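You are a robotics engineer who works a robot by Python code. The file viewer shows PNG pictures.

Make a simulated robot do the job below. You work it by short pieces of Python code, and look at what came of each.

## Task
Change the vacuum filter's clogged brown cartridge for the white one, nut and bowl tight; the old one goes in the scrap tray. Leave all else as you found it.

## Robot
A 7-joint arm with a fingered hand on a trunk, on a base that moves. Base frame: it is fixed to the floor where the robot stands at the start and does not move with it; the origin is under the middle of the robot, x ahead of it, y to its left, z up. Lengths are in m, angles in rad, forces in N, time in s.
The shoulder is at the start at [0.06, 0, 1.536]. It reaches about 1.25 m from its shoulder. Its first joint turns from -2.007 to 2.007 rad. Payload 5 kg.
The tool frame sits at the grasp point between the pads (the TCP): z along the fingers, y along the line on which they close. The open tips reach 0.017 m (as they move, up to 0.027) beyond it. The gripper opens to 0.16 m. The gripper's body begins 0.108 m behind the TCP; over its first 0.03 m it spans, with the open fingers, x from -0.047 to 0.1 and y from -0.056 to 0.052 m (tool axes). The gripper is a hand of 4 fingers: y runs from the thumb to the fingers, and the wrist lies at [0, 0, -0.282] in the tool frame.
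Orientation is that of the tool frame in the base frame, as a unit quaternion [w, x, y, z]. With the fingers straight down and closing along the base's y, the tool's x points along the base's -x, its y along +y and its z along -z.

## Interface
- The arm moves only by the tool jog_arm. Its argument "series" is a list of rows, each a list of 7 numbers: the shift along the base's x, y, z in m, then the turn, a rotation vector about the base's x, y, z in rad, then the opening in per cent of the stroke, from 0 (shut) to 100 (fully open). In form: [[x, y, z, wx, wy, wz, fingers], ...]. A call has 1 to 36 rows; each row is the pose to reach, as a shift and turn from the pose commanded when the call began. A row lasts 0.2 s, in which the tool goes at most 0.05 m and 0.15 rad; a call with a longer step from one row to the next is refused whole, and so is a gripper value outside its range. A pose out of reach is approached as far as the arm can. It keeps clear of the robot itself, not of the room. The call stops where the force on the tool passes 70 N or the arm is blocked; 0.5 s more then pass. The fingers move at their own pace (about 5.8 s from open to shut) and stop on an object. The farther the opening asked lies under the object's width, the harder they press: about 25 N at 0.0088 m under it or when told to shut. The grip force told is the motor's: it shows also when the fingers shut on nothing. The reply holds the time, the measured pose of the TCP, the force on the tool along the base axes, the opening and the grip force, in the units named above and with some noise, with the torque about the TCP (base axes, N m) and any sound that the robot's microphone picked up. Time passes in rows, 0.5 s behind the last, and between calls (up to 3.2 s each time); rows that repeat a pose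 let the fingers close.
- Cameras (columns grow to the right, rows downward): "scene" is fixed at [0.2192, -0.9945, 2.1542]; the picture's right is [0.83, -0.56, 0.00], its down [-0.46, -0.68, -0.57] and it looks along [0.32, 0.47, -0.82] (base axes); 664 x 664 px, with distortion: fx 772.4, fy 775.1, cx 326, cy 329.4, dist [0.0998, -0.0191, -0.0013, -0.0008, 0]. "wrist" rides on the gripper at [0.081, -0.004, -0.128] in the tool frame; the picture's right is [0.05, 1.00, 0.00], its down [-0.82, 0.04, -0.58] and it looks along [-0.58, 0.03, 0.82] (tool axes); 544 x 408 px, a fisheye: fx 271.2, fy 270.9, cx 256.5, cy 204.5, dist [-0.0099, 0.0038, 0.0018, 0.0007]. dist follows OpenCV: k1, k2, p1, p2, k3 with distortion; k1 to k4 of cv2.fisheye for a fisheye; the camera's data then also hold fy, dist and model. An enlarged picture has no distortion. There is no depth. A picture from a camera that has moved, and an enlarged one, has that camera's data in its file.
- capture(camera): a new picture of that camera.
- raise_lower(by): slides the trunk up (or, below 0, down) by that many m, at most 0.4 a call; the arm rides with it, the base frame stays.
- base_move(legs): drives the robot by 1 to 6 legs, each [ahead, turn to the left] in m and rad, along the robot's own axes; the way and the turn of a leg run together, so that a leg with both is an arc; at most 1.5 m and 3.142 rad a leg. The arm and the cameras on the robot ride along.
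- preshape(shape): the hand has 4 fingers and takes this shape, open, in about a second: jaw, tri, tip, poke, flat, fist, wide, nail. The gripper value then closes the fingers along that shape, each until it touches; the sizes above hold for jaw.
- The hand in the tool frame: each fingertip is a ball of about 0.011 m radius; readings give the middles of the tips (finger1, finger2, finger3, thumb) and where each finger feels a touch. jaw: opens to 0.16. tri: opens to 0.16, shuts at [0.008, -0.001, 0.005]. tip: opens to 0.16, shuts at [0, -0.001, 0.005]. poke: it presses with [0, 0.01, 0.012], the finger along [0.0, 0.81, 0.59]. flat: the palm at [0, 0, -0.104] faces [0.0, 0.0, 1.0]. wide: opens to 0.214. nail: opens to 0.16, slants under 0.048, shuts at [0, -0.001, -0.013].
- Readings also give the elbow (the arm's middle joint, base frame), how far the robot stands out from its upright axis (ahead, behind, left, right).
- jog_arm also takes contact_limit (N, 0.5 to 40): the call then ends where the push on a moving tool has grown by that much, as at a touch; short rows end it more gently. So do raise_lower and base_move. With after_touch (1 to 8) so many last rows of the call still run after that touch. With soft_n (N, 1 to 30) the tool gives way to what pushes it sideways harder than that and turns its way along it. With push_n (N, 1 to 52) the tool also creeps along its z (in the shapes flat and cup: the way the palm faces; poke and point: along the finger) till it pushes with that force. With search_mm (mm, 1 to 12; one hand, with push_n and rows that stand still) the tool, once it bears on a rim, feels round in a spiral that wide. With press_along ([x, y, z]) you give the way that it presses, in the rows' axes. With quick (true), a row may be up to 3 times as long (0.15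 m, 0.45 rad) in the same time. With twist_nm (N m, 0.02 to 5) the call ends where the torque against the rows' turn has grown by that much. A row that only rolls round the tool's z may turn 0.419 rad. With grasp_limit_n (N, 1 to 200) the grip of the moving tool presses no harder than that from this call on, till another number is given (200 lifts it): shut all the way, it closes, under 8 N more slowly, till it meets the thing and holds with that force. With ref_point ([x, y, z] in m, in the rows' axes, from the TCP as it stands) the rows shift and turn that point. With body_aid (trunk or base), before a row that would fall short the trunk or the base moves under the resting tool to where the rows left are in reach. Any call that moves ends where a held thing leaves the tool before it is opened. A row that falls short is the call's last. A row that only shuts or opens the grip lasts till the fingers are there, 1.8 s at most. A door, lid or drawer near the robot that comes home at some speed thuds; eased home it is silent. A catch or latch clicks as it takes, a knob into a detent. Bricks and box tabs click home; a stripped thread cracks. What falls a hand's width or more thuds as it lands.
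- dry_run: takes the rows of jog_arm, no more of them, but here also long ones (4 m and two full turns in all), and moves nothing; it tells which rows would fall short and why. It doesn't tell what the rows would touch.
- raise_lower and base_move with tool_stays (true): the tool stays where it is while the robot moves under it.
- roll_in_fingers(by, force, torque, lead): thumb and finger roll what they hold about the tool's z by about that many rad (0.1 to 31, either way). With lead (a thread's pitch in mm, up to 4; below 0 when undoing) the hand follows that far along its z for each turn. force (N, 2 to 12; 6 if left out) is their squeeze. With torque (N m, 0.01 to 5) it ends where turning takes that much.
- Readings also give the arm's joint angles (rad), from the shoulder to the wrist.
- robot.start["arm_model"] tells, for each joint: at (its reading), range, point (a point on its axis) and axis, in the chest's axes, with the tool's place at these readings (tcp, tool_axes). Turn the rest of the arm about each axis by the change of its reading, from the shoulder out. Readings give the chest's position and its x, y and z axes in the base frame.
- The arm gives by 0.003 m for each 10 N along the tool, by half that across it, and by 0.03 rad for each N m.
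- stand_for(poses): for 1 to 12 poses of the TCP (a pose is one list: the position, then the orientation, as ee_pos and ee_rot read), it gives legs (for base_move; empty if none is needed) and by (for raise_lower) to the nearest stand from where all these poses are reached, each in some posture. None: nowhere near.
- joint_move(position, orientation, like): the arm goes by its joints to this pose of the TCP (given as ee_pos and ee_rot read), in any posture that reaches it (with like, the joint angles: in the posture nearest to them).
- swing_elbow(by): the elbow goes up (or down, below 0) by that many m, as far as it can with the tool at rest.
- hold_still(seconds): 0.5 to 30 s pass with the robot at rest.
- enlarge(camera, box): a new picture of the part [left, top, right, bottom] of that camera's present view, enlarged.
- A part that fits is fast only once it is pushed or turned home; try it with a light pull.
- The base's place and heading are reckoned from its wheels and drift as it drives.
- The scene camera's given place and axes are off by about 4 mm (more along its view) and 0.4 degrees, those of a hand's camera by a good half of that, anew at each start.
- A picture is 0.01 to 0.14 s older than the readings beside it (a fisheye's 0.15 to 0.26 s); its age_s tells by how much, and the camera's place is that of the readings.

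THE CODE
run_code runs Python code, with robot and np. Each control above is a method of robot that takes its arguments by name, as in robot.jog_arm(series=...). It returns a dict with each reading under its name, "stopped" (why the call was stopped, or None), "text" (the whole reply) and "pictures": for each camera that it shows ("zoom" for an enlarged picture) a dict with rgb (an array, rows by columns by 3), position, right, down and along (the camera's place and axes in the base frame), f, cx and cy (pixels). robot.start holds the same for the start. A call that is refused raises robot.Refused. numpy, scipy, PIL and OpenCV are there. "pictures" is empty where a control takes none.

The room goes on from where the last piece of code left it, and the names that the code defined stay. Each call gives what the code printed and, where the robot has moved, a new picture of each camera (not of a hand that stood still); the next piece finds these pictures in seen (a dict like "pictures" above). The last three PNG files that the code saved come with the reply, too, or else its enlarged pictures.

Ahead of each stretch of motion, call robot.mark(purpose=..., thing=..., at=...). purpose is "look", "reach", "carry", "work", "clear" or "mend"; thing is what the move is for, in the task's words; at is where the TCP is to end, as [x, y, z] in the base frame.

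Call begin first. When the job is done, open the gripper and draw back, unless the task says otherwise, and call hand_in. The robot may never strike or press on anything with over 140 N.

Request:
begin()

```text
The code runs in /workdir/runs/start0.
time_s: 0.0
ee_pos: [0.1892, -0.5378, 1.1199]
ee_rot: [0.001, 0.0, 1.0, 0.0]
ft_force: [-0.6, 0.9, 0.2]
ft_torque: [0.0, -0.01, 0.04]
finger_gap: 0.1597
grip_force: 0.0
shape: jaw
fingertips: [[0.0308, 0.0899, 0.0071], [0.0003, 0.09, 0.0078], [-0.03, 0.0908, 0.0074], [-0.0003, -0.0926, 0.0042]]
joint angles: [1.525, 0.852, 0.225, 2.061, -0.62, 0.293, -2.347]
elbow: [0.0886, -0.4027, 1.8327]
trunk travel left (down, up): [-0.891, 0.099]
robot x, y, heading: [-0.0012, -0.0023, -0.001]
stands out: [0.31, 0.31, 0.35, 0.646]
chest position: [-0.0006, 0.0, 1.536]
chest axes: [[1.0, 0.0, 0.0], [0.0, 1.0, 0.0002], [0.0, -0.0002, 1.0]]
at 0 s; pictures: scene, wrist
```

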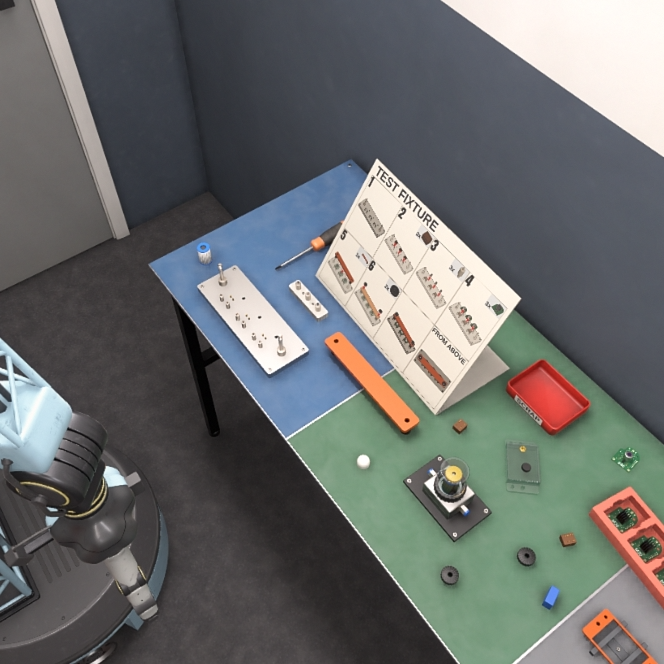

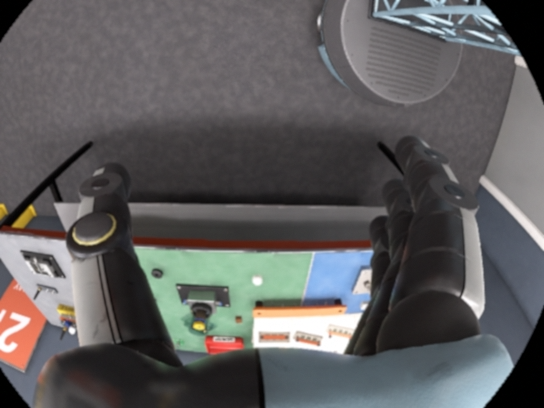

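```python
print(robot.start.keys())
for k,v in robot.start.items():
    if k not in('pictures',): print(k, v)
for c,p in robot.start['pictures'].items():
    print(c,{k:(v if k!='rgb' else v.shape) for k,v in p.items()})
r1=robot.enlarge(camera='scene', box=[395,440,505,550])
r2=robot.enlarge(camera='scene', box=[310,410,420,520])
r3=robot.enlarge(camera='scene', box=[330,330,664,664])
```

```text
dict_keys(['stopped', 'text', 'time_s', 'ee_pos', 'ee_rot', 'ft_force', 'ft_torque', 'finger_gap', 'grip_force', 'shape', 'fingertips', 'joint angles', 'elbow', 'trunk travel left (down, up)', 'robot x, y, heading', 'stands out', 'chest position', 'chest axes', 'pictures', 'arm_model'])
stopped None
text time_s: 0.0
ee_pos: [0.1892, -0.5378, 1.1199]
ee_rot: [0.001, 0.0, 1.0, 0.0]
ft_force: [-0.6, 0.9, 0.2]
ft_torque: [0.0, -0.01, 0.04]
finger_gap: 0.1597
grip_force: 0.0
shape: jaw
fingertips: [[0.0308, 0.0899, 0.0071], [0.0003, 0.09, 0.0078], [-0.03, 0.0908, 0.0074], [-0.0003, -0.0926, 0.0042]]
joint angles: [1.525, 0.852, 0.225, 2.061, -0.62, 0.293, -2.347]
elbow: [0.0886, -0.4027, 1.8327]
trunk travel left (down, up): [-0.891, 0.099]
robot x, y, heading: [-0.0012, -0.0023, -0.001]
stands out: [0.31, 0.31, 0.35, 0.646]
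chest position: [-0.0006, 0.0, 1.536]
chest axes: [[1.0, 0.0, 0.0], [0.0, 1.0, 0.0002], [0.0, -0.0002, 1.0]]
time_s 0.0
ee_pos [0.1892, -0.5378, 1.1199]
ee_rot [0.001, 0.0, 1.0, 0.0]
ft_force [-0.6, 0.9, 0.2]
ft_torque [0.0, -0.01, 0.04]
finger_gap 0.1597
grip_force 0.0
shape jaw
fingertips [[0.0308, 0.0899, 0.0071], [0.0003, 0.09, 0.0078], [-0.03, 0.0908, 0.0074], [-0.0003, -0.0926, 0.0042]]
joint angles [1.525, 0.852, 0.225, 2.061, -0.62, 0.293, -2.347]
elbow [0.0886, -0.4027, 1.8327]
trunk travel left (down, up) [-0.891, 0.099]
robot x, y, heading [-0.0012, -0.0023, -0.001]
stands out [0.31, 0.31, 0.35, 0.646]
chest position [-0.0006, 0.0, 1.536]
chest axes [[1.0, 0.0, 0.0], [0.0, 1.0, 0.0002], [0.0, -0.0002, 1.0]]
arm_model {'at': [1.52577, 0.85224, 0.22427, 2.06158, -0.62012, 0.29252, -2.34764], 'range': [[-1.95477, 1.95477], [-0.31416, 2.70526], [-2.56563, 2.56563], [0.03491, 2.56563], [-2.86234, 2.86234], [-2.00713, 2.00713], [-3.00197, 3.00197]], 'point': [[0.06, 0.0003, -0.0999], [0.06, 0.0003, 0.0001], [0.0651, -0.1123, 0.0987], [0.0877, -0.4023, 0.297], [0.1244, -0.4737, 0.166], [0.1888, -0.5371, -0.134], [0.1888, -0.5371, -0.204]], 'axis': [[0.0, -0.0002, -1.0], [0.999, 0.045, 0.0], [0.0339, -0.7519, 0.6584], [0.9674, 0.1902, 0.1674], [0.2055, -0.2023, -0.9575], [0.7011, 0.7131, -0.0002], [-0.0001, -0.0002, -1.0]], 'slides': [False, False, False, False, False, False, False], 'tcp': [0.1888, -0.5371, -0.4158], 'tool_axes': [[-1.0, 0.0, 0.0001], [0.0, 1.0, -0.0002], [-0.0001, -0.0002, -1.0]]}
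scene {'position': array([ 0.2192, -0.9945,  2.1542]), 'right': array([ 0.8286, -0.5599,  0.    ]), 'down': array([-0.4591, -0.6795, -0.5722]), 'along': array([ 0.3204,  0.4741, -0.8201]), 'f': 772.4, 'cx': 326.0, 'cy': 329.4, 'fy': 775.1, 'dist': array([ 0.0998, -0.0191, -0.0013, -0.0008,  0.    ]), 'model': 'radial', 'age_s': 0.03, 'rgb': (664, 664, 3)}
wrist {'position': array([ 0.1088, -0.5418,  1.2499]), 'right': array([-5.290e-02,  9.986e-01,  9.000e-04]), 'down': array([0.8154, 0.0427, 0.5774]), 'along': array([ 0.5766,  0.0313, -0.8165]), 'f': 271.2, 'cx': 256.5, 'cy': 204.5, 'fy': 270.9, 'dist': array([-0.0099,  0.0038,  0.0018,  0.0007]), 'model': 'fisheye', 'age_s': 0.191, 'rgb': (408, 544, 3)}
at 0 s; pictures: 002_zoom.png, 003_zoom.png, 004_zoom.png
```

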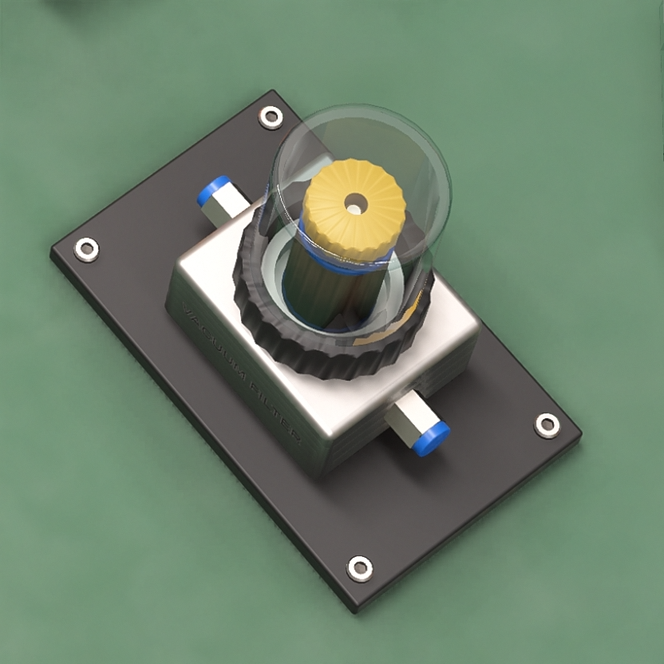

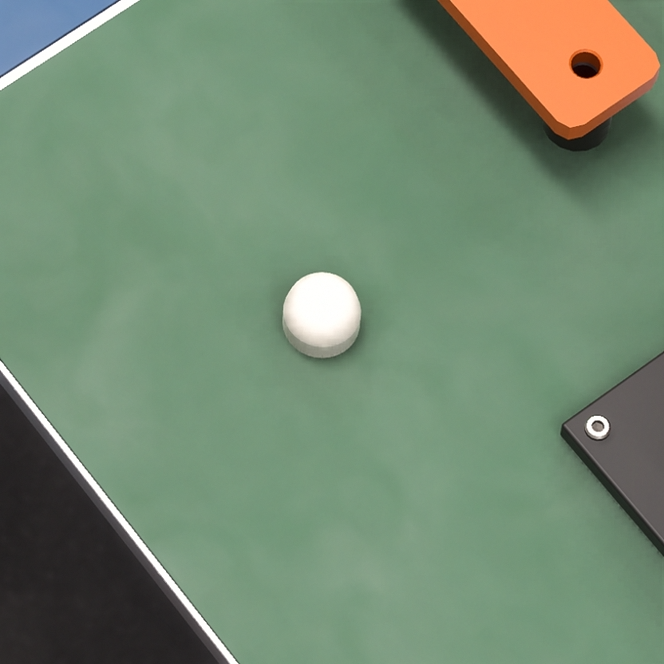

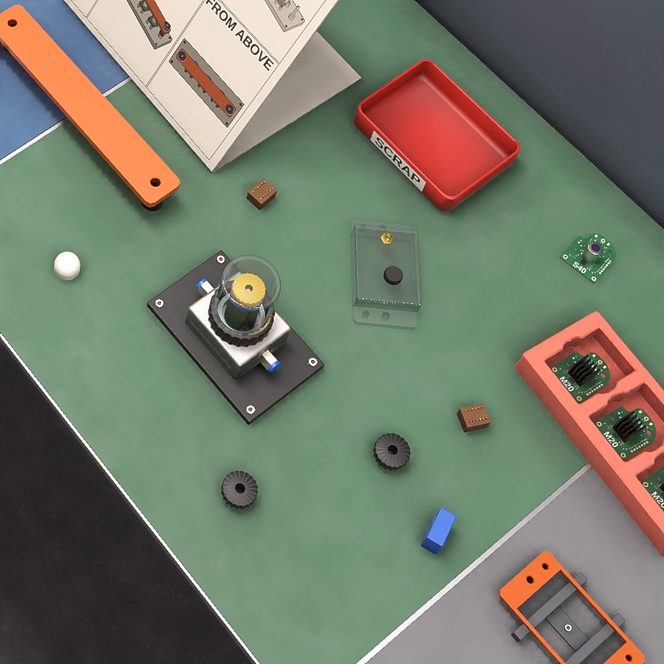

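```python
r4=robot.enlarge(camera='scene', box=[174,223,234,283])
r5=robot.enlarge(camera='scene', box=[140,150,440,450])
r6=robot.enlarge(camera='wrist', box=[140,250,300,370])
print({k:(v if k!='rgb' else v.shape) for k,v in r4['pictures']['zoom'].items()})
print({k:(v if k!='rgb' else v.shape) for k,v in r6['pictures']['zoom'].items()})
```

```text
{'position': array([ 0.2192, -0.9945,  2.1542]), 'right': array([ 0.8286, -0.5599,  0.    ]), 'down': array([-0.4591, -0.6795, -0.5722]), 'along': array([ 0.3204,  0.4741, -0.8201]), 'f': 8596.6, 'cx': 1683.7, 'cy': 1175.6, 'age_s': 0.03, 'rgb': (664, 664, 3)}
{'position': array([ 0.1088, -0.5418,  1.2499]), 'right': array([-5.290e-02,  9.986e-01,  9.000e-04]), 'down': array([0.8154, 0.0427, 0.5774]), 'along': array([ 0.5766,  0.0313, -0.8165]), 'f': 753.4, 'cx': 403.3, 'cy': -79.3, 'age_s': 0.191, 'rgb': (544, 544, 3)}
at 0 s; pictures: 005_zoom.png, 006_zoom.png, 007_zoom.png
```

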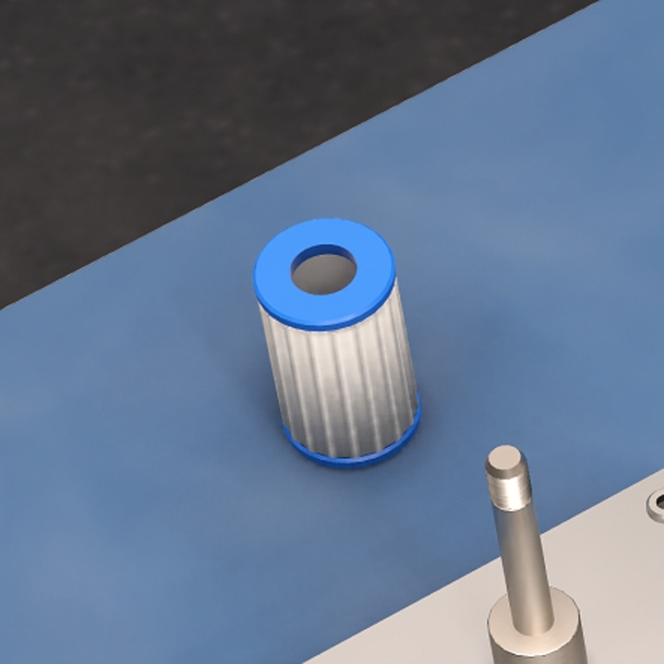

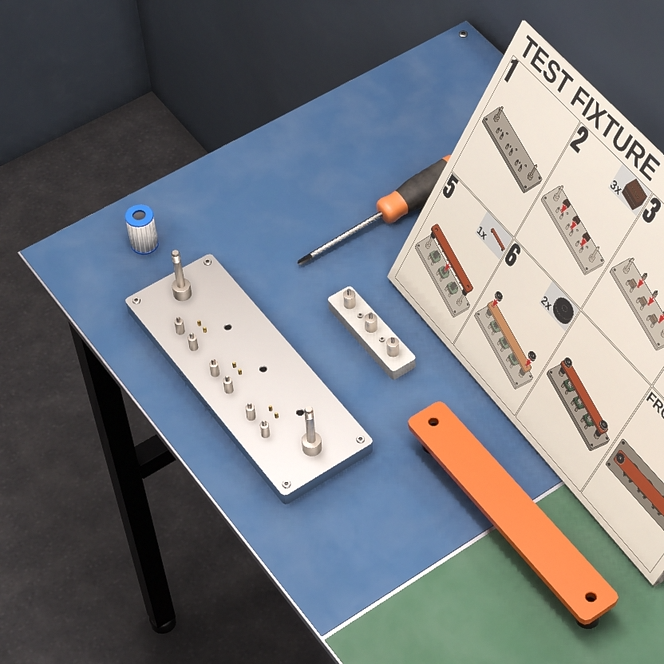

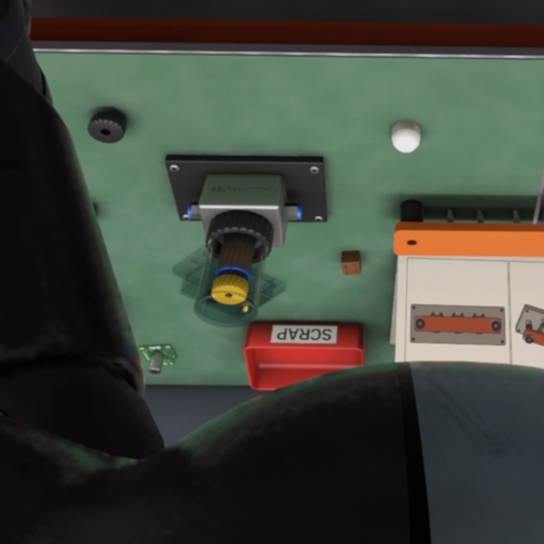

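```python
import cv2
from PIL import Image, ImageDraw
from scipy.spatial.transform import Rotation as Rot
def Z(r): return r['pictures']['zoom']
def ray(p,u,v):
    if 'dist' in p and p.get('dist') is not None:
        K=np.array([[p['f'],0,p['cx']],[0,p.get('fy',p['f']),p['cy']],[0,0,1.]])
        pt=np.array([[[u,v]]],float)
        if p['model']=='fisheye': x,y=cv2.fisheye.undistortPoints(pt,K,np.array(p['dist'],float))[0,0]
        else: x,y=cv2.undistortPoints(pt,K,np.array(p['dist'],float))[0,0]
    else:
        x=(u-p['cx'])/p['f']; y=(v-p['cy'])/p.get('fy',p['f'])
    d=x*np.array(p['right'])+y*np.array(p['down'])+np.array(p['along'])
    return np.array(p['position'],float), d/np.linalg.norm(d)
def onz(p,u,v,z):
    o,d=ray(p,u,v); return o+d*(z-o[2])/d[2]
def tri(*obs):
    A=np.zeros((3,3));b=np.zeros(3);R=[]
    for p,u,v in obs:
        o,d=ray(p,u,v);M=np.eye(3)-np.outer(d,d);A+=M;b+=M@o;R.append((o,M))
    X=np.linalg.solve(A,b)
    return X,[float(np.linalg.norm(M@(X-o))) for o,M in R]
def proj(p,X):
    X=np.atleast_2d(X)-np.array(p['position'])
    c=np.stack([X@np.array(p['right']),X@np.array(p['down']),X@np.array(p['along'])],1)
    if 'dist' in p and p.get('dist') is not None:
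        K=np.array([[p['f'],0,p['cx']],[0,p.get('fy',p['f']),p['cy']],[0,0,1.]])
        if p['model']=='fisheye': return cv2.fisheye.projectPoints(c[None].astype(float),np.zeros(3),np.zeros(3),K,np.array(p['dist'],float))[0][0]
        return cv2.projectPoints(c.astype(float),np.zeros(3),np.zeros(3),K,np.array(p['dist'],float))[0][:,0]
    return np.stack([p['cx']+p['f']*c[:,0]/c[:,2],p['cy']+p.get('fy',p['f'])*c[:,1]/c[:,2]],1)
np.set_printoptions(precision=4,suppress=True)
r7=robot.enlarge(camera='wrist', box=[168,275,238,345])
r8=robot.enlarge(camera='scene', box=[420,450,485,515])
Image.fromarray(Z(r7)['rgb']).resize((1088,1088),Image.LANCZOS).save('a.png')
Image.fromarray(Z(r8)['rgb']).save('b.png')
```

```text
at 0 s; pictures: a.png, b.png
```

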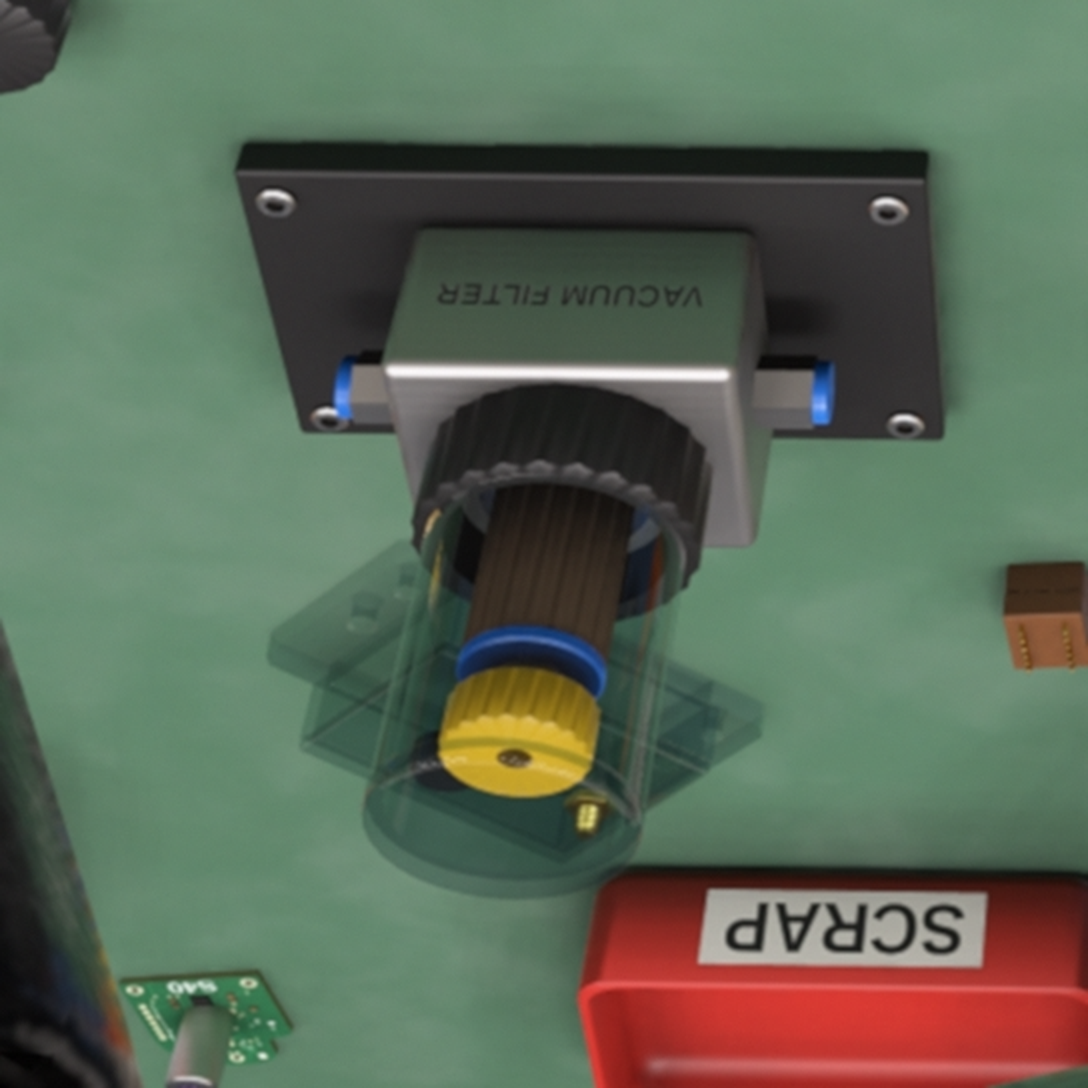

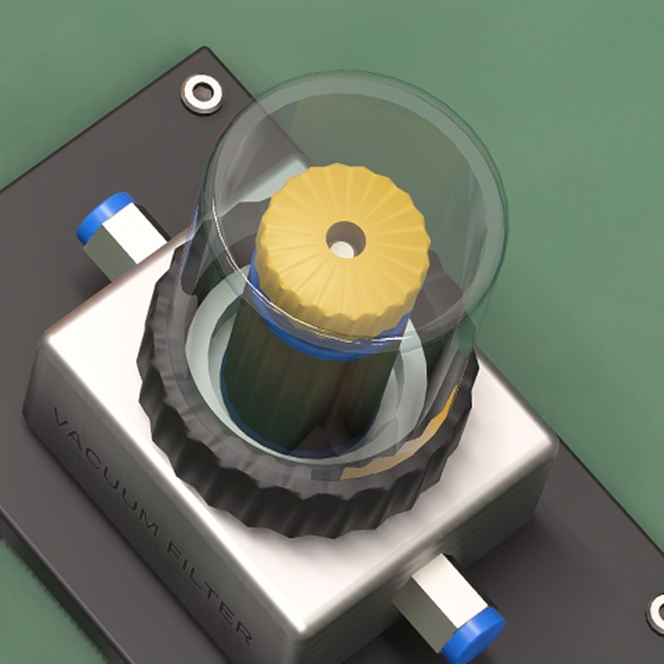

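```python
s1=Z(r1); w1=Z(r7); s2=Z(r8)
h=lambda u,v:((u+.5)/2-.5,(v+.5)/2-.5)
pts={'screw near -y':((360,568),(275,202)),'screw near +y':((86,248),(888,210)),'screw far +y':((271,117),(905,425)),'screw far -y':((547,425),(328,418)),'nut hole':((356,204),(514,758)),
'corner near -y':((355,606),(236,172)),'corner near +y':((50,248),(927,181)),'corner far +y':((274,89),(944,437)),'corner far -y':((582,432),(302,432))}
for k,(a,b) in pts.items():
    print(k,*tri((s1,*a),(w1,*h(*b))))
print('bowl top',tri((s2,361,205),(w1,*h(503,822))))
print('dome',tri((Z(r2),322,312),(Z(r6),406,138)))
```

```text
screw near -y [ 0.6799 -0.7159  0.8318] [0.0022338992782506943, 0.0022338992782508843]
screw near +y [ 0.6741 -0.5921  0.8333] [0.0023195938753958465, 0.0023195938753959432]
screw far +y [ 0.7476 -0.5896  0.8336] [0.0023491427187234027, 0.0023491427187234317]
screw far -y [ 0.7532 -0.7132  0.8325] [0.002091875472456708, 0.0020918754724567165]
nut hole [ 0.7135 -0.6527  0.9265] [0.002101590936358744, 0.0021015909363585558]
corner near -y [ 0.6721 -0.7233  0.8305] [0.0025645684649360564, 0.002564568464936104]
corner near +y [ 0.6659 -0.5849  0.8318] [0.0029915216294649502, 0.002991521629464997]
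corner far +y [ 0.7555 -0.5817  0.8309] [0.0025706910063909615, 0.002570691006391011]
corner far -y [ 0.7611 -0.7202  0.8308] [0.0022344300289310914, 0.0022344300289314253]
bowl top (array([ 0.7149, -0.6525,  0.9378]), [0.00185603997078979, 0.00185603997078986])
dome (array([ 0.6269, -0.5141,  0.8332]), [0.002854525075467921, 0.002854525075468063])
at 0 s; pictures: none, as the robot has not moved
```

```python
def circ(c,r,n=72):
    t=np.linspace(0,2*np.pi,n); return np.array(c)+np.stack([r*np.cos(t),r*np.sin(t),0*t],1)
def overlay(p,curves,name,scale=1,pts=()):
    im=Image.fromarray(p['rgb']); im=im.resize((im.width*scale,im.height*scale),Image.LANCZOS); d=ImageDraw.Draw(im)
    for c in curves:
        q=(proj(p,c)+.5)*scale-.5
        for x in q: d.ellipse([x[0]-1,x[1]-1,x[0]+1,x[1]+1],fill=(255,0,0))
    for c in pts:
        x=((proj(p,c)+.5)*scale-.5)[0]; d.line([x[0]-6,x[1],x[0]+6,x[1]],fill=(255,0,255)); d.line([x[0],x[1]-6,x[0],x[1]+6],fill=(255,0,255))
    im.save(name)
def fitc(p,uv,z):
    P=np.array([onz(p,u,v,z)[:2] for u,v in uv]); A=np.c_[2*P,np.ones(len(P))]; s=np.linalg.lstsq(A,(P**2).sum(1),rcond=None)[0]
    r=np.sqrt(s[2]+s[0]**2+s[1]**2); return s[:2],r,np.linalg.norm(P-s[:2],axis=1)-r
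print('bowl top',fitc(s2,[(350,69),(509,220),(360,342),(213,200),(260,100),(470,120)],0.938))
print('nut top',fitc(s2,[(340,164),(431,245),(345,318),(261,240)],0.9265))
for z in (0.875,0.88,0.885): print('ring top',z,fitc(s2,[(149,345),(187,447),(310,493),(400,470),(470,390)],z))
for z in (0.86,0.865,0.87): print('ring bot',z,fitc(s2,[(140,400),(180,480),(300,538),(410,505),(455,455)],z))
print('block corners',tri((s2,47,340),(w1,*h(728,374))),tri((s2,302,635),(w1,*h(388,370))))
print('plate bottom',tri((s1,354,615),(w1,*h(243,143))),tri((s1,50,260),(w1,*h(929,152))))
c=Z(r4)
for zt in (0.82,0.823):
  for H in (0.04,0.044,0.048):
    print(zt,H,fitc(c,[(327,218),(395,265),(322,324),(253,275),(275,237),(375,306)],zt+H)[:2],fitc(c,[(323,244),(357,268),(324,295),(290,271)],zt+H)[:2],fitc(c,[(283,430),(310,461),(350,468),(395,455),(422,415)],zt)[:2])
p=Z(r3)
for uv in [(427,58),(522,148),(447,203),(355,108)]: print('tray',onz(p,*uv,0.85))
for n,uv in dict(brown=(262,195),cover=(385,270),knob1=(239,490),knob2=(392,452),brown2=(474,417),blue=(438,532),dome=(66,267),card=(214,171),cardback=(360,78),bar=(160,200)).items(): print(n,onz(p,*uv,0.823))
S=robot.start['pictures']['scene']
for n,uv in dict(corner=(149,265),edge=(287,439),edge2=(458,663),cardL=(316,276),farc=(350,159)).items(): print(n,onz(S,*uv,0.823))
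p=Z(r5)
for n,uv in dict(post=(182,295),pl1=(126,299),pl2=(210,254)).items(): print(n,onz(p,*uv,0.835))
```

```text
bowl top (array([ 0.7141, -0.6544]), np.float64(0.024557328827024622), array([ 0.0001, -0.0002,  0.0001,  0.0001, -0.0002,  0.0003]))
nut top (array([ 0.7123, -0.6547]), np.float64(0.014059670727512423), array([-0.0001,  0.0001, -0.0001,  0.0001]))
ring top 0.875 (array([ 0.7152, -0.6514]), np.float64(0.02803105576826649), array([-0.0008,  0.0013, -0.0004, -0.0009,  0.0007]))
ring top 0.88 (array([ 0.7133, -0.6528]), np.float64(0.02792149097869201), array([-0.0008,  0.0013, -0.0004, -0.0009,  0.0007]))
ring top 0.885 (array([ 0.7114, -0.6541]), np.float64(0.02781192618909827), array([-0.0008,  0.0013, -0.0004, -0.0009,  0.0007]))
ring bot 0.86 (array([ 0.7154, -0.6527]), np.float64(0.028554384690724837), array([-0.0002,  0.0002,  0.0001, -0.0004,  0.0003]))
ring bot 0.865 (array([ 0.7135, -0.654 ]), np.float64(0.028444067951861635), array([-0.0002,  0.0002,  0.0001, -0.0004,  0.0003]))
ring bot 0.87 (array([ 0.7116, -0.6553]), np.float64(0.02833375121300538), array([-0.0002,  0.0002,  0.0001, -0.0004,  0.0003]))
block corners (array([ 0.6832, -0.6206,  0.8653]), [0.0026358620144839974, 0.0026358620144841]) (array([ 0.6863, -0.6872,  0.8645]), [0.00276791331345573, 0.0027679133134557513])
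plate bottom (array([ 0.6726, -0.7238,  0.8231]), [0.002500536422383789, 0.00250053642238388]) (array([ 0.6662, -0.5854,  0.8244]), [0.003329144855221244, 0.0033291448552214007])
0.82 0.04 (array([0.624 , 0.0855]), np.float64(0.013948845223577583)) (array([0.6241, 0.086 ]), np.float64(0.006650550580654531)) (array([0.6227, 0.0823]), np.float64(0.014155125142337929))
0.82 0.044 (array([0.6228, 0.0822]), np.float64(0.013905733354565254)) (array([0.6228, 0.0826]), np.float64(0.006629995641364694)) (array([0.6227, 0.0823]), np.float64(0.014155125142337929))
0.82 0.048 (array([0.6215, 0.0788]), np.float64(0.013862621485528411)) (array([0.6216, 0.0793]), np.float64(0.006609440701974539)) (array([0.6227, 0.0823]), np.float64(0.014155125142337929))
0.823 0.04 (array([0.6231, 0.083 ]), np.float64(0.013916511321808404)) (array([0.6231, 0.0835]), np.float64(0.006635134376132688)) (array([0.6218, 0.0799]), np.float64(0.014123296799208582))
0.823 0.044 (array([0.6218, 0.0797]), np.float64(0.013873399452795507)) (array([0.6219, 0.0801]), np.float64(0.006614579436795629)) (array([0.6218, 0.0799]), np.float64(0.014123296799208582))
0.823 0.048 (array([0.6206, 0.0763]), np.float64(0.013830287583742043)) (array([0.6206, 0.0768]), np.float64(0.006594024497581928)) (array([0.6218, 0.0799]), np.float64(0.014123296799208582))
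tray [ 1.047 -0.541  0.85 ]
tray [ 1.0515 -0.6673  0.85  ]
tray [ 0.9511 -0.6704  0.85  ]
tray [ 0.9491 -0.5445  0.85  ]
brown [ 0.8257 -0.5583  0.823 ]
cover [ 0.8702 -0.6825  0.823 ]
knob1 [ 0.6284 -0.7654  0.823 ]
knob2 [ 0.7589 -0.8139  0.823 ]
brown2 [ 0.8396 -0.8309  0.823 ]
blue [ 0.7445 -0.8864  0.823 ]
dome [ 0.6268 -0.5144  0.823 ]
card [ 0.804  -0.5123  0.823 ]
cardback [ 0.9918 -0.5116  0.823 ]
bar [ 0.7417 -0.508   0.823 ]
corner [0.5114 0.1381 0.823 ]
edge [ 0.5352 -0.394   0.823 ]
edge2 [ 0.5519 -0.8783  0.823 ]
cardL [ 0.8011 -0.094   0.823 ]
farc [1.0742 0.1649 0.823 ]
post [ 0.6167 -0.0071  0.835 ]
pl1 [0.569  0.0191 0.835 ]
pl2 [0.6655 0.0225 0.835 ]
at 0 s; pictures: none, as the robot has not moved
```

```python
def Rdown(yaw): return Rot.from_rotvec([0,0,yaw])*Rot.from_quat([0,1,0,0])
def q_of(R): x,y,z,w=R.as_quat(); return [float(w),float(x),float(y),float(z)]
def R_of(q): return Rot.from_quat([q[1],q[2],q[3],q[0]])
F=np.array([0.7137,-0.6527])
poses=[[*F,0.89,*q_of(Rdown(0))],[*F,1.05,*q_of(Rdown(0))],[1.0,-0.61,0.87,*q_of(Rdown(0))],[0.622,0.08,0.85,*q_of(Rdown(0))],[0.622,0.08,1.0,*q_of(Rdown(0))]]
poses=[[float(x) for x in p] for p in poses]
print(robot.stand_for(poses=poses)['text'])
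print(robot.stand_for(poses=poses[:2])['text'])
AM=robot.start['arm_model']
def fk(q,full=False):
    T=np.eye(4); P=[]
    for i in range(7):
        a=np.array(AM['axis'][i]);a/=np.linalg.norm(a);p=np.array(AM['point'][i])
        P.append(T[:3,:3]@p+T[:3,3])
        R=Rot.from_rotvec(a*(q[i]-AM['at'][i])).as_matrix();M=np.eye(4);M[:3,:3]=R;M[:3,3]=p-R@p;T=T@M
    pos=T[:3,:3]@np.array(AM['tcp'])+T[:3,3]; R=T[:3,:3]@np.array(AM['tool_axes']).T
    return (pos,R,P) if full else (pos,R)
print(fk([0]*7,True))
W=robot.start['pictures']['wrist']
# card top corner: above the middle of its foot
o,d=ray(S,521,300); t=(-0.512-o[1])/d[1]; print('card top',o+t*d)
r=robot.enlarge(camera='wrist', box=[0,100,272,372]); r=robot.enlarge(camera='wrist', box=[272,0,544,272]); r=robot.enlarge(camera='scene', box=[0,330,334,664])
```

```text
legs: [[0.0, -0.541], [0.4373, 0.0], [0.0, 0.541]]
by: 0.0
legs: [[0.0, -0.785], [0.2121, 0.0], [0.0, 0.785]]
by: -0.1
(array([0.06  , 0.0005, 1.2418]), array([[ 0.0001, -1.    ,  0.    ],
       [ 1.    ,  0.0001,  0.0002],
       [-0.0002,  0.    ,  1.    ]]), [array([ 0.06  ,  0.0003, -0.0999]), array([0.06  , 0.0003, 0.0001]), array([0.06  , 0.0004, 0.1499]), array([0.1033, 0.0004, 0.4992]), array([0.06  , 0.0004, 0.6467]), array([0.06  , 0.0005, 0.96  ]), array([0.06  , 0.0005, 1.03  ])])
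card top [ 0.9523 -0.512   1.0813]
at 0 s; pictures: scene, wrist, 012_zoom.png, 013_zoom.png, 014_zoom.png
```

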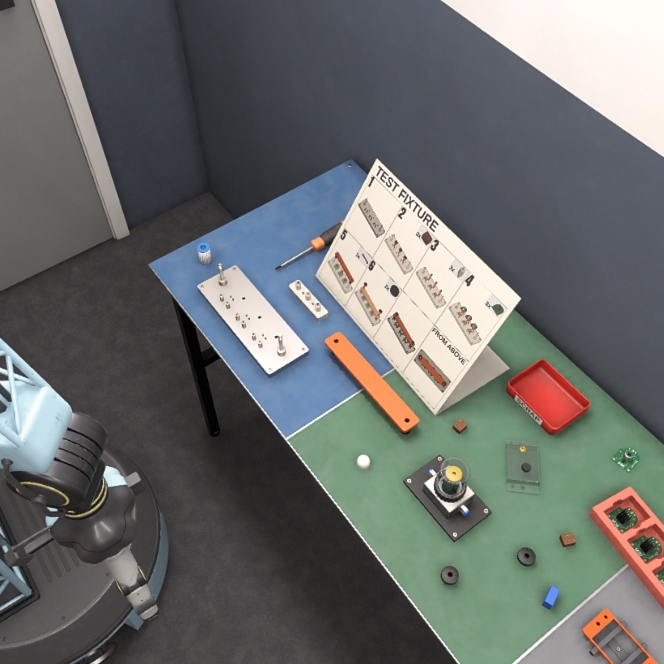

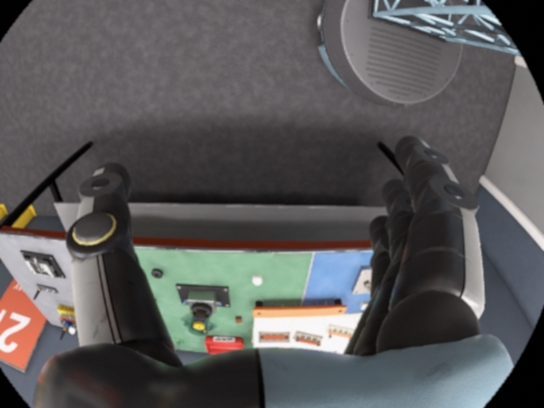

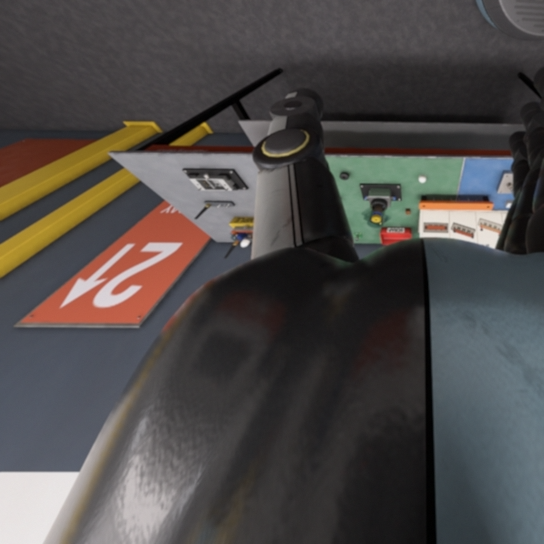

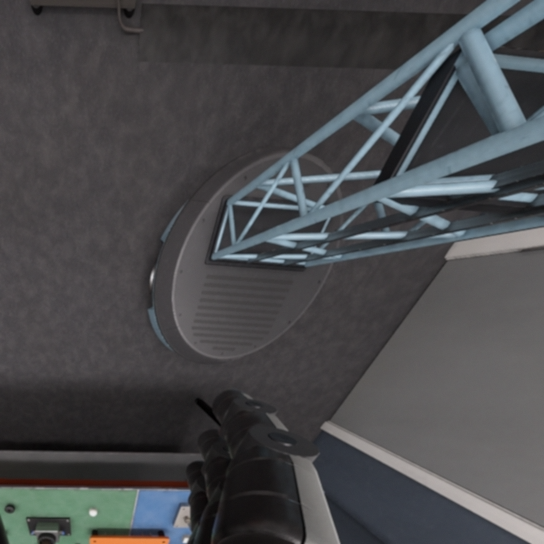

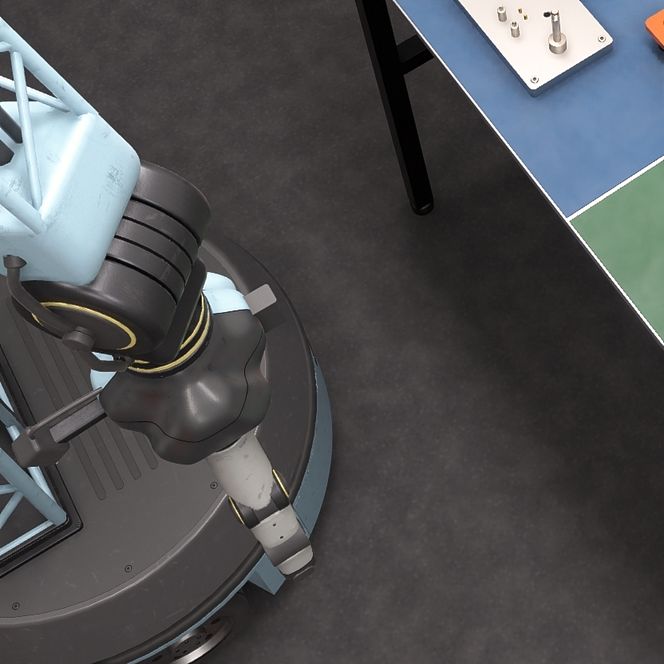

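```python
r=robot.enlarge(camera='wrist', box=[120,0,420,100])
from scipy.optimize import least_squares
def ik(pos,R,base,chestz=1.536,q0=None):
    Rb=Rot.from_rotvec([0,0,base[2]]).as_matrix()
    p=Rb.T@(np.array(pos)-np.array([base[0],base[1],chestz])); Rm=Rb.T@R.as_matrix()
    def f(q):
        a,b=fk(q); return np.r_[a-p,0.3*Rot.from_matrix(b@Rm.T).as_rotvec(),0.01*q[2]]
    if q0 is None: q0=[-np.arctan2(p[1],p[0]-0.06),1.2,0,1.6,0,0.3,-1.0]
    s=least_squares(f,q0); return s.x,np.abs(s.fun).max()
B=(0.209,-0.215,-0.8)
for n,pp in dict(filt=[*F,0.91],high=[*F,1.05],tray=[0.985,-0.63,0.86],new=[0.622,0.08,0.855],bowl=[0.64,-0.86,0.87],nut=[0.61,-0.64,0.84]).items():
    print(n,*ik(pp,Rdown(0),B))
print('leg',onz(S,213,432,0))
```

```text
filt [-0.0936  1.2769 -0.      1.7004  0.0009  0.1642 -2.278 ] 8.789546921346836e-11
high [-0.0935  1.0097 -0.      1.8663  0.0006  0.2655 -2.2777] 2.623678916249543e-10
tray [-0.3308  1.6167 -0.      0.8358  0.0002  0.689  -2.0401] 1.779235320614532e-15
new [-1.5387  1.3572  0.      1.8676  0.0006 -0.0835 -0.8326] 6.147371500730969e-11
bowl [ 0.1972  1.4351 -0.      1.3133  0.0004  0.3932 -2.5682] 1.6256674404212949e-09
nut [ 0.0166  1.3889 -0.      1.7909 -0.0037 -0.0383 -2.3835] 1.3406810384086754e-13
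leg [0.5537 0.1265 0.    ]
at 0 s; pictures: 016_zoom.png
```

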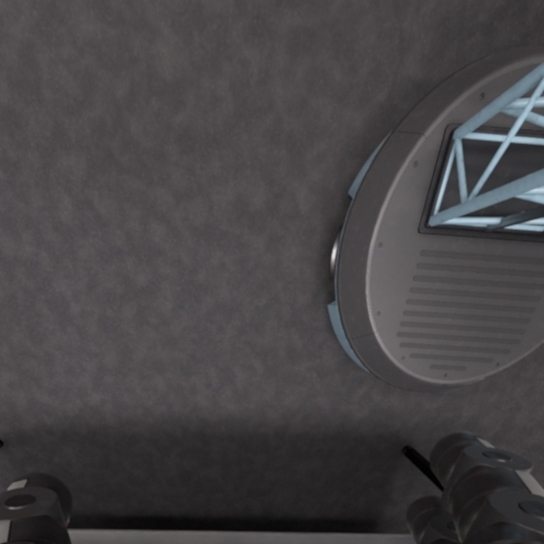

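```python
robot.mark(purpose='reach',thing='filter bowl',at=[0.714,-0.653,0.915])
r=robot.base_move(legs=[[0,-0.8],[0.29,0]])
print(r['text'])
```

```text
time_s: 4.5
ee_pos: [-0.0454, -0.7175, 1.1194]
ee_rot: [-0.001, 0.384, 0.924, -0.001]
ft_force: [0.7, -0.4, 0.4]
ft_torque: [-0.01, 0.05, 0.0]
finger_gap: 0.1597
grip_force: 0.1
shape: jaw
fingertips: [[0.0308, 0.0899, 0.0071], [0.0003, 0.09, 0.0078], [-0.03, 0.0908, 0.0074], [-0.0003, -0.0926, 0.0042]]
joint angles: [1.525, 0.852, 0.223, 2.061, -0.621, 0.291, -2.347]
elbow: [-0.0215, -0.5499, 1.8333]
trunk travel left (down, up): [-0.891, 0.099]
robot x, y, heading: [0.2032, -0.2026, -0.786]
stands out: [0.31, 0.31, 0.35, 0.645]
chest position: [0.2024, -0.2063, 1.5362]
chest axes: [[0.706, -0.7082, -0.0005], [0.7082, 0.706, 0.0002], [0.0002, -0.0005, 1.0]]
at 4 s; pictures: scene, wrist
```

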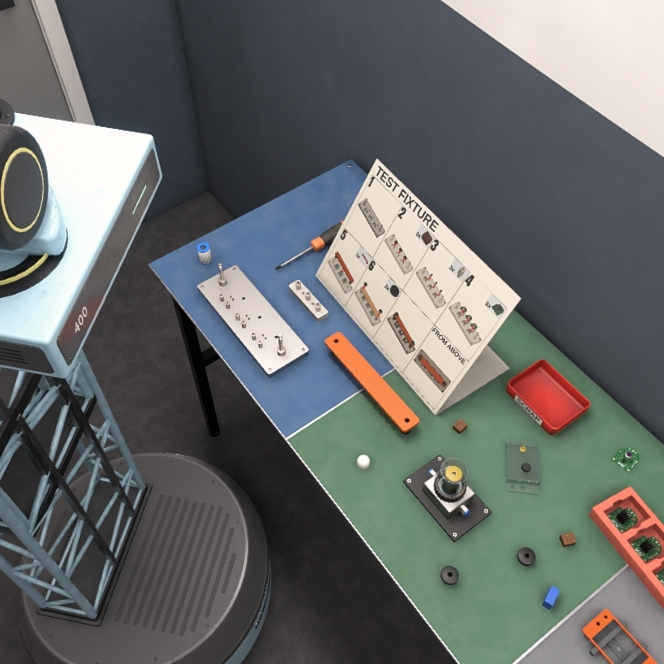

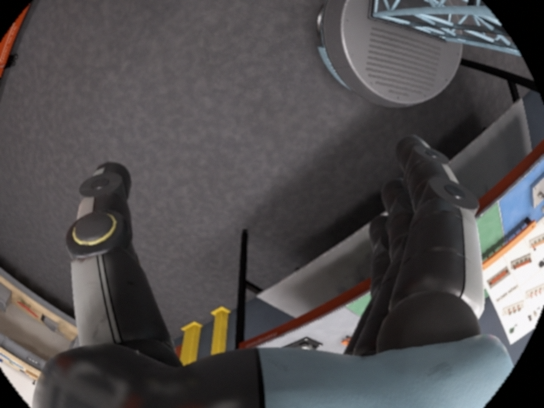

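```python
ST=dict(p=np.array(r['ee_pos']),yaw=-0.787,g=100.0,R=R_of(r['ee_rot']))
def yaw_of(r,near):
    M=(R_of(r['ee_rot'])*Rdown(0).inv()).as_matrix(); y=np.arctan2(M[1,0],M[0,0]); return y+2*np.pi*np.round((near-y)/(2*np.pi))
def brief(r):
    skip=('elbow','trunk','robot x','stands','chest')
    print('\n'.join(l for l in r['text'].split('\n') if not l.startswith(skip))); print('stopped:',r['stopped'],'| cmd',ST['p'],round(ST['yaw'],3),'meas yaw',round(yaw_of(r,ST['yaw']),3)); print()
def plan(wps,v=0.045,w=0.14,ease=True):
    """wps: list of (pos,yaw,grip[,rows]); None keeps the value"""
    out=[];p,y,g=ST['p'].copy(),ST['yaw'],ST['g']
    for wp in wps:
        p1=p if wp[0] is None else np.array(wp[0],float); y1=y if wp[1] is None else wp[1]; g1=g if wp[2] is None else wp[2]
        n=int(max(1,np.ceil(np.linalg.norm(p1-p)/v),np.ceil(abs(y1-y)/w)))
        if len(wp)>3: n=wp[3]
        for i in range(1,n+1):
            s=i/n; out.append((p+(p1-p)*s,y+(y1-y)*s,g+(g1-g)*s))
        p,y,g=p1,y1,g1
    return out
def rows_of(pl): return [[*map(float,p-ST['p']),0.,0.,float(y-ST['yaw']),float(g)] for p,y,g in pl]
def run(pl,show=True,**kw):
    global last
    r=robot.jog_arm(series=rows_of(pl),**kw); last=r
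    if r['stopped'] or any(k in kw for k in('push_n','soft_n')):
        ST['p']=np.array(r['ee_pos']); ST['yaw']=yaw_j(r); ST['g']=pl[-1][2]
    else: ST['p'],ST['yaw'],ST['g']=pl[-1][0].copy(),pl[-1][1],pl[-1][2]
    if show: brief(r)
    return r
def yaw_j(r):
    q=r['joint angles']; return yaw_of(r,r['robot x, y, heading'][2]-1.571-(q[0]+q[6]+q[4]))
def bez(P,y1,g1,n):
    from math import comb
    P=[ST['p']]+[np.array(x,float) for x in P];k=len(P)-1
    t=np.linspace(0,1,400);C=sum(comb(k,i)*((1-t)**(k-i)*t**i)[:,None]*P[i] for i in range(k+1))
    L=np.r_[0,np.cumsum(np.linalg.norm(np.diff(C,axis=0),axis=1))]
    out=[]
    for i in range(1,n+1):
        u=i/n; s=0.5*u+0.5*(3*u*u-2*u**3)
        out.append((np.array([np.interp(s*L[-1],L,C[:,j]) for j in range(3)]),ST['yaw']+(y1-ST['yaw'])*u,ST['g']+(g1-ST['g'])*u))
    return out
pl=bez([[0.35,-0.80,1.11],[0.714,-0.653,1.03]],-3.3,60,21)
print(robot.dry_run(series=rows_of(pl))['text'])
r=run(pl)
zA=Z(robot.enlarge(camera='wrist',box=[176,60,336,220]))
```

```text
every row is in reach
fingertips at the last pose, as now bent (base frame): [[0.73, -0.747, 1.023], [0.7, -0.742, 1.023], [0.67, -0.737, 1.023], [0.729, -0.562, 1.026]]
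time_s: 9.2
ee_pos: [0.7139, -0.653, 1.0309]
ee_rot: [0.001, 0.997, -0.082, 0.0]
ft_force: [0.2, 0.6, 0.8]
ft_torque: [0.02, -0.01, 0.02]
finger_gap: 0.0961
grip_force: 0.0
shape: jaw
fingertips: [[0.0298, 0.0578, 0.0056], [-0.0008, 0.0574, 0.006], [-0.0305, 0.0581, 0.0071], [-0.0007, -0.0599, 0.0042]]
joint angles: [-0.374, 1.107, -0.375, 1.815, 0.951, 0.414, 0.237]
joints allow a turn about the tool's z of: [2.967, -5.061]
stopped: None | cmd [ 0.714 -0.653  1.03 ] -3.3 meas yaw -3.306
at 9 s; pictures: scene, wrist, 021_zoom.png
```

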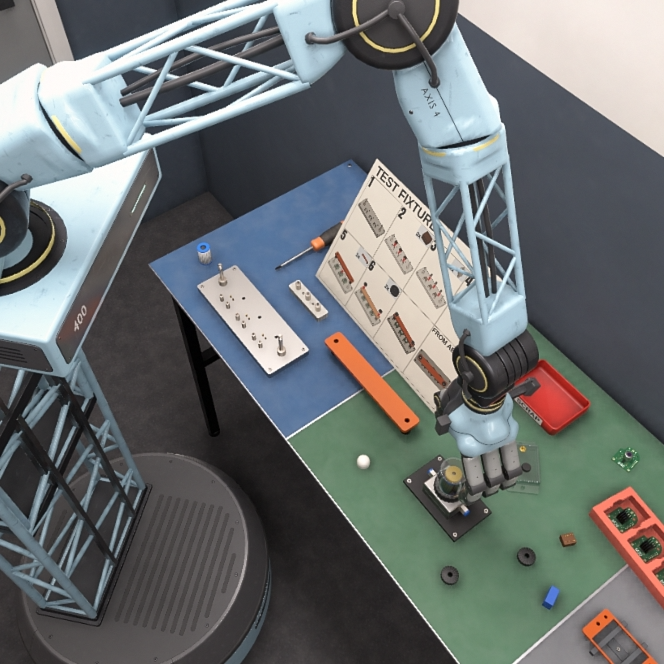

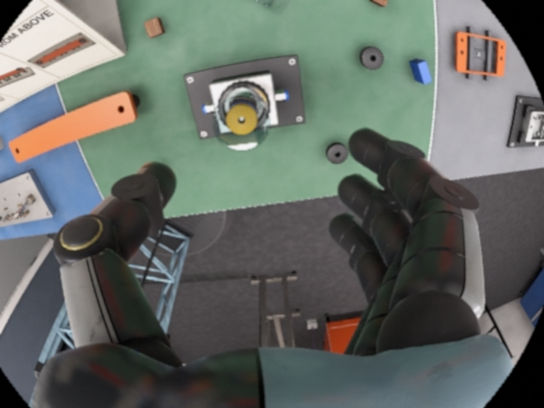

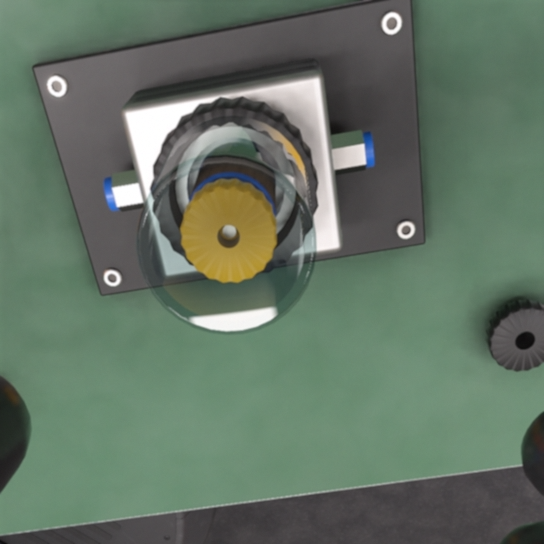

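```python
scr=[(56.5,86),(391,23),(406,229.5),(112,277.5)]
for z in (0.829,0.833,0.837):
    P=np.array([onz(zA,*uv,z) for uv in scr]); print(z,P.mean(0),[round(float(np.linalg.norm(P[i]-P[(i+1)%4])),4) for i in range(4)])
for z in (0.922,0.9265,0.93): print(z,onz(zA,228.5,236,z))
for z in (0.934,0.938,0.942): print(z,fitc(zA,[(137,248),(228,333),(316,245),(165,310),(290,308)],z))
print(yaw_j(r))
zA2=Z(robot.enlarge(camera='wrist',box=[200,72,286,158]))
Image.fromarray(zA2['rgb']).resize((1088,1088),Image.LANCZOS).save('a.png')
sA=Z(robot.enlarge(camera='scene',box=[420,410,540,530]))
def tips_w(r): return R_of(r['ee_rot']).apply(np.array(r['fingertips']))+np.array(r['ee_pos'])
overlay(sA,[],'b.png',pts=tips_w(r))
```

```text
0.829 [ 0.7234 -0.6408  0.829 ] [0.1239, 0.074, 0.1241, 0.0739]
0.833 [ 0.7243 -0.6411  0.833 ] [0.1224, 0.0731, 0.1226, 0.073]
0.837 [ 0.7251 -0.6414  0.837 ] [0.1209, 0.0722, 0.1211, 0.0722]
0.922 [ 0.7234 -0.6408  0.922 ]
0.9265 [ 0.7247 -0.6412  0.9265]
0.93 [ 0.7258 -0.6415  0.93  ]
0.934 (array([ 0.7232, -0.6405]), np.float64(0.025319227793314265), array([-0.0003, -0.0002,  0.0002,  0.0004, -0.0002]))
0.938 (array([ 0.7244, -0.6409]), np.float64(0.02486910818808218), array([-0.0003, -0.0002,  0.0002,  0.0004, -0.0002]))
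0.942 (array([ 0.7257, -0.6413]), np.float64(0.024418988582879518), array([-0.0003, -0.0002,  0.0002,  0.0004, -0.0002]))
-3.3057165621087155
at 9 s; pictures: a.png, b.png
```

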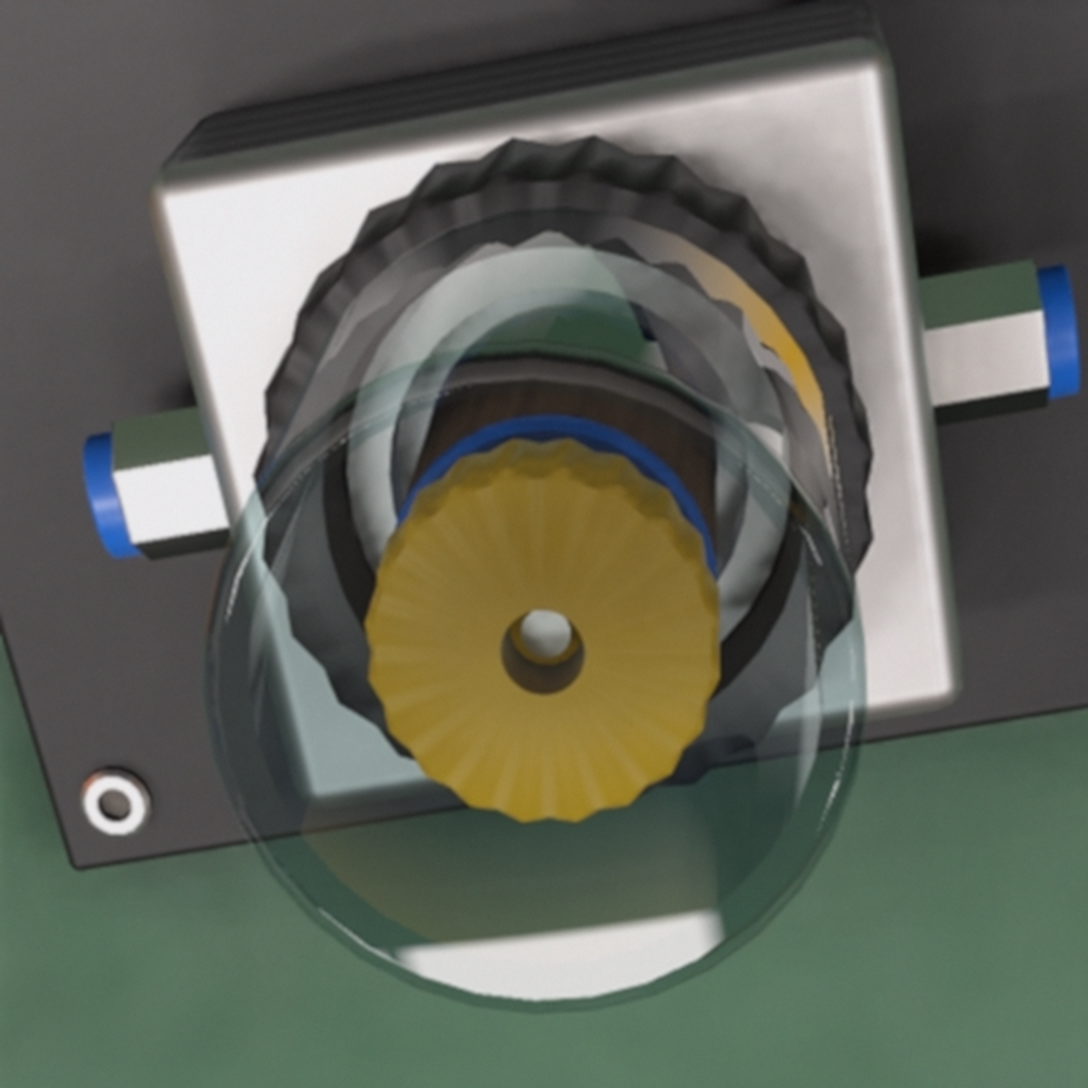

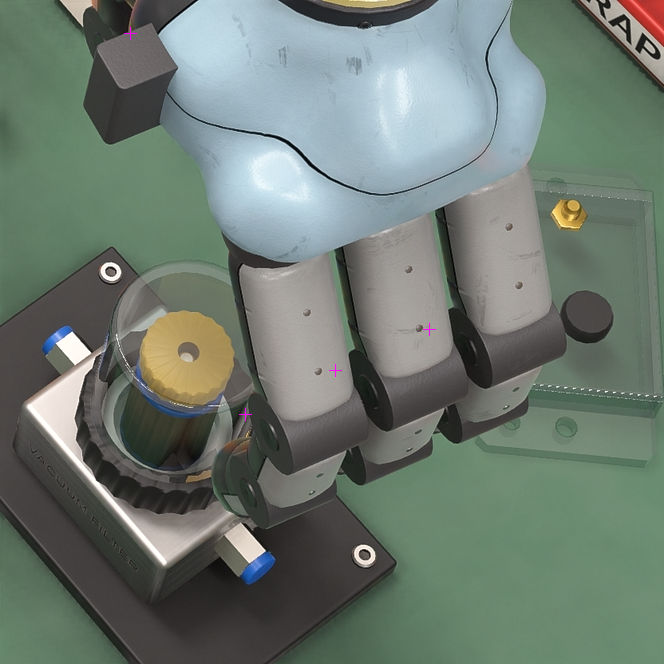

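```python
rA=r
robot.mark(purpose='reach',thing='filter bowl',at=[0.7234,-0.6408,0.912])
r=run(plan([([0.7234,-0.6408,0.96],-5.75,45)])); rB=r
zB=Z(robot.enlarge(camera='wrist',box=[156,30,356,230]))
Image.fromarray(zB['rgb']).resize((1088,1088),Image.LANCZOS).save('a.png')
```

```text
time_s: 13.4
ee_pos: [0.7244, -0.6393, 0.9605]
ee_rot: [0.002, -0.264, 0.965, 0.001]
ft_force: [0.4, 0.2, 0.7]
ft_torque: [0.0, -0.03, -0.03]
finger_gap: 0.0725
grip_force: 0.1
shape: jaw
fingertips: [[0.0301, 0.0473, 0.0061], [0.0, 0.0467, 0.0052], [-0.0304, 0.0469, 0.0067], [0.0002, -0.0485, 0.0045]]
joint angles: [-0.6, 1.347, -0.632, 1.737, 1.419, 0.625, 2.447]
joints allow a turn about the tool's z of: [0.524, -6.283]
stopped: None | cmd [ 0.7234 -0.6408  0.96  ] -5.75 meas yaw -5.749
at 13 s; pictures: scene, wrist, a.png
```

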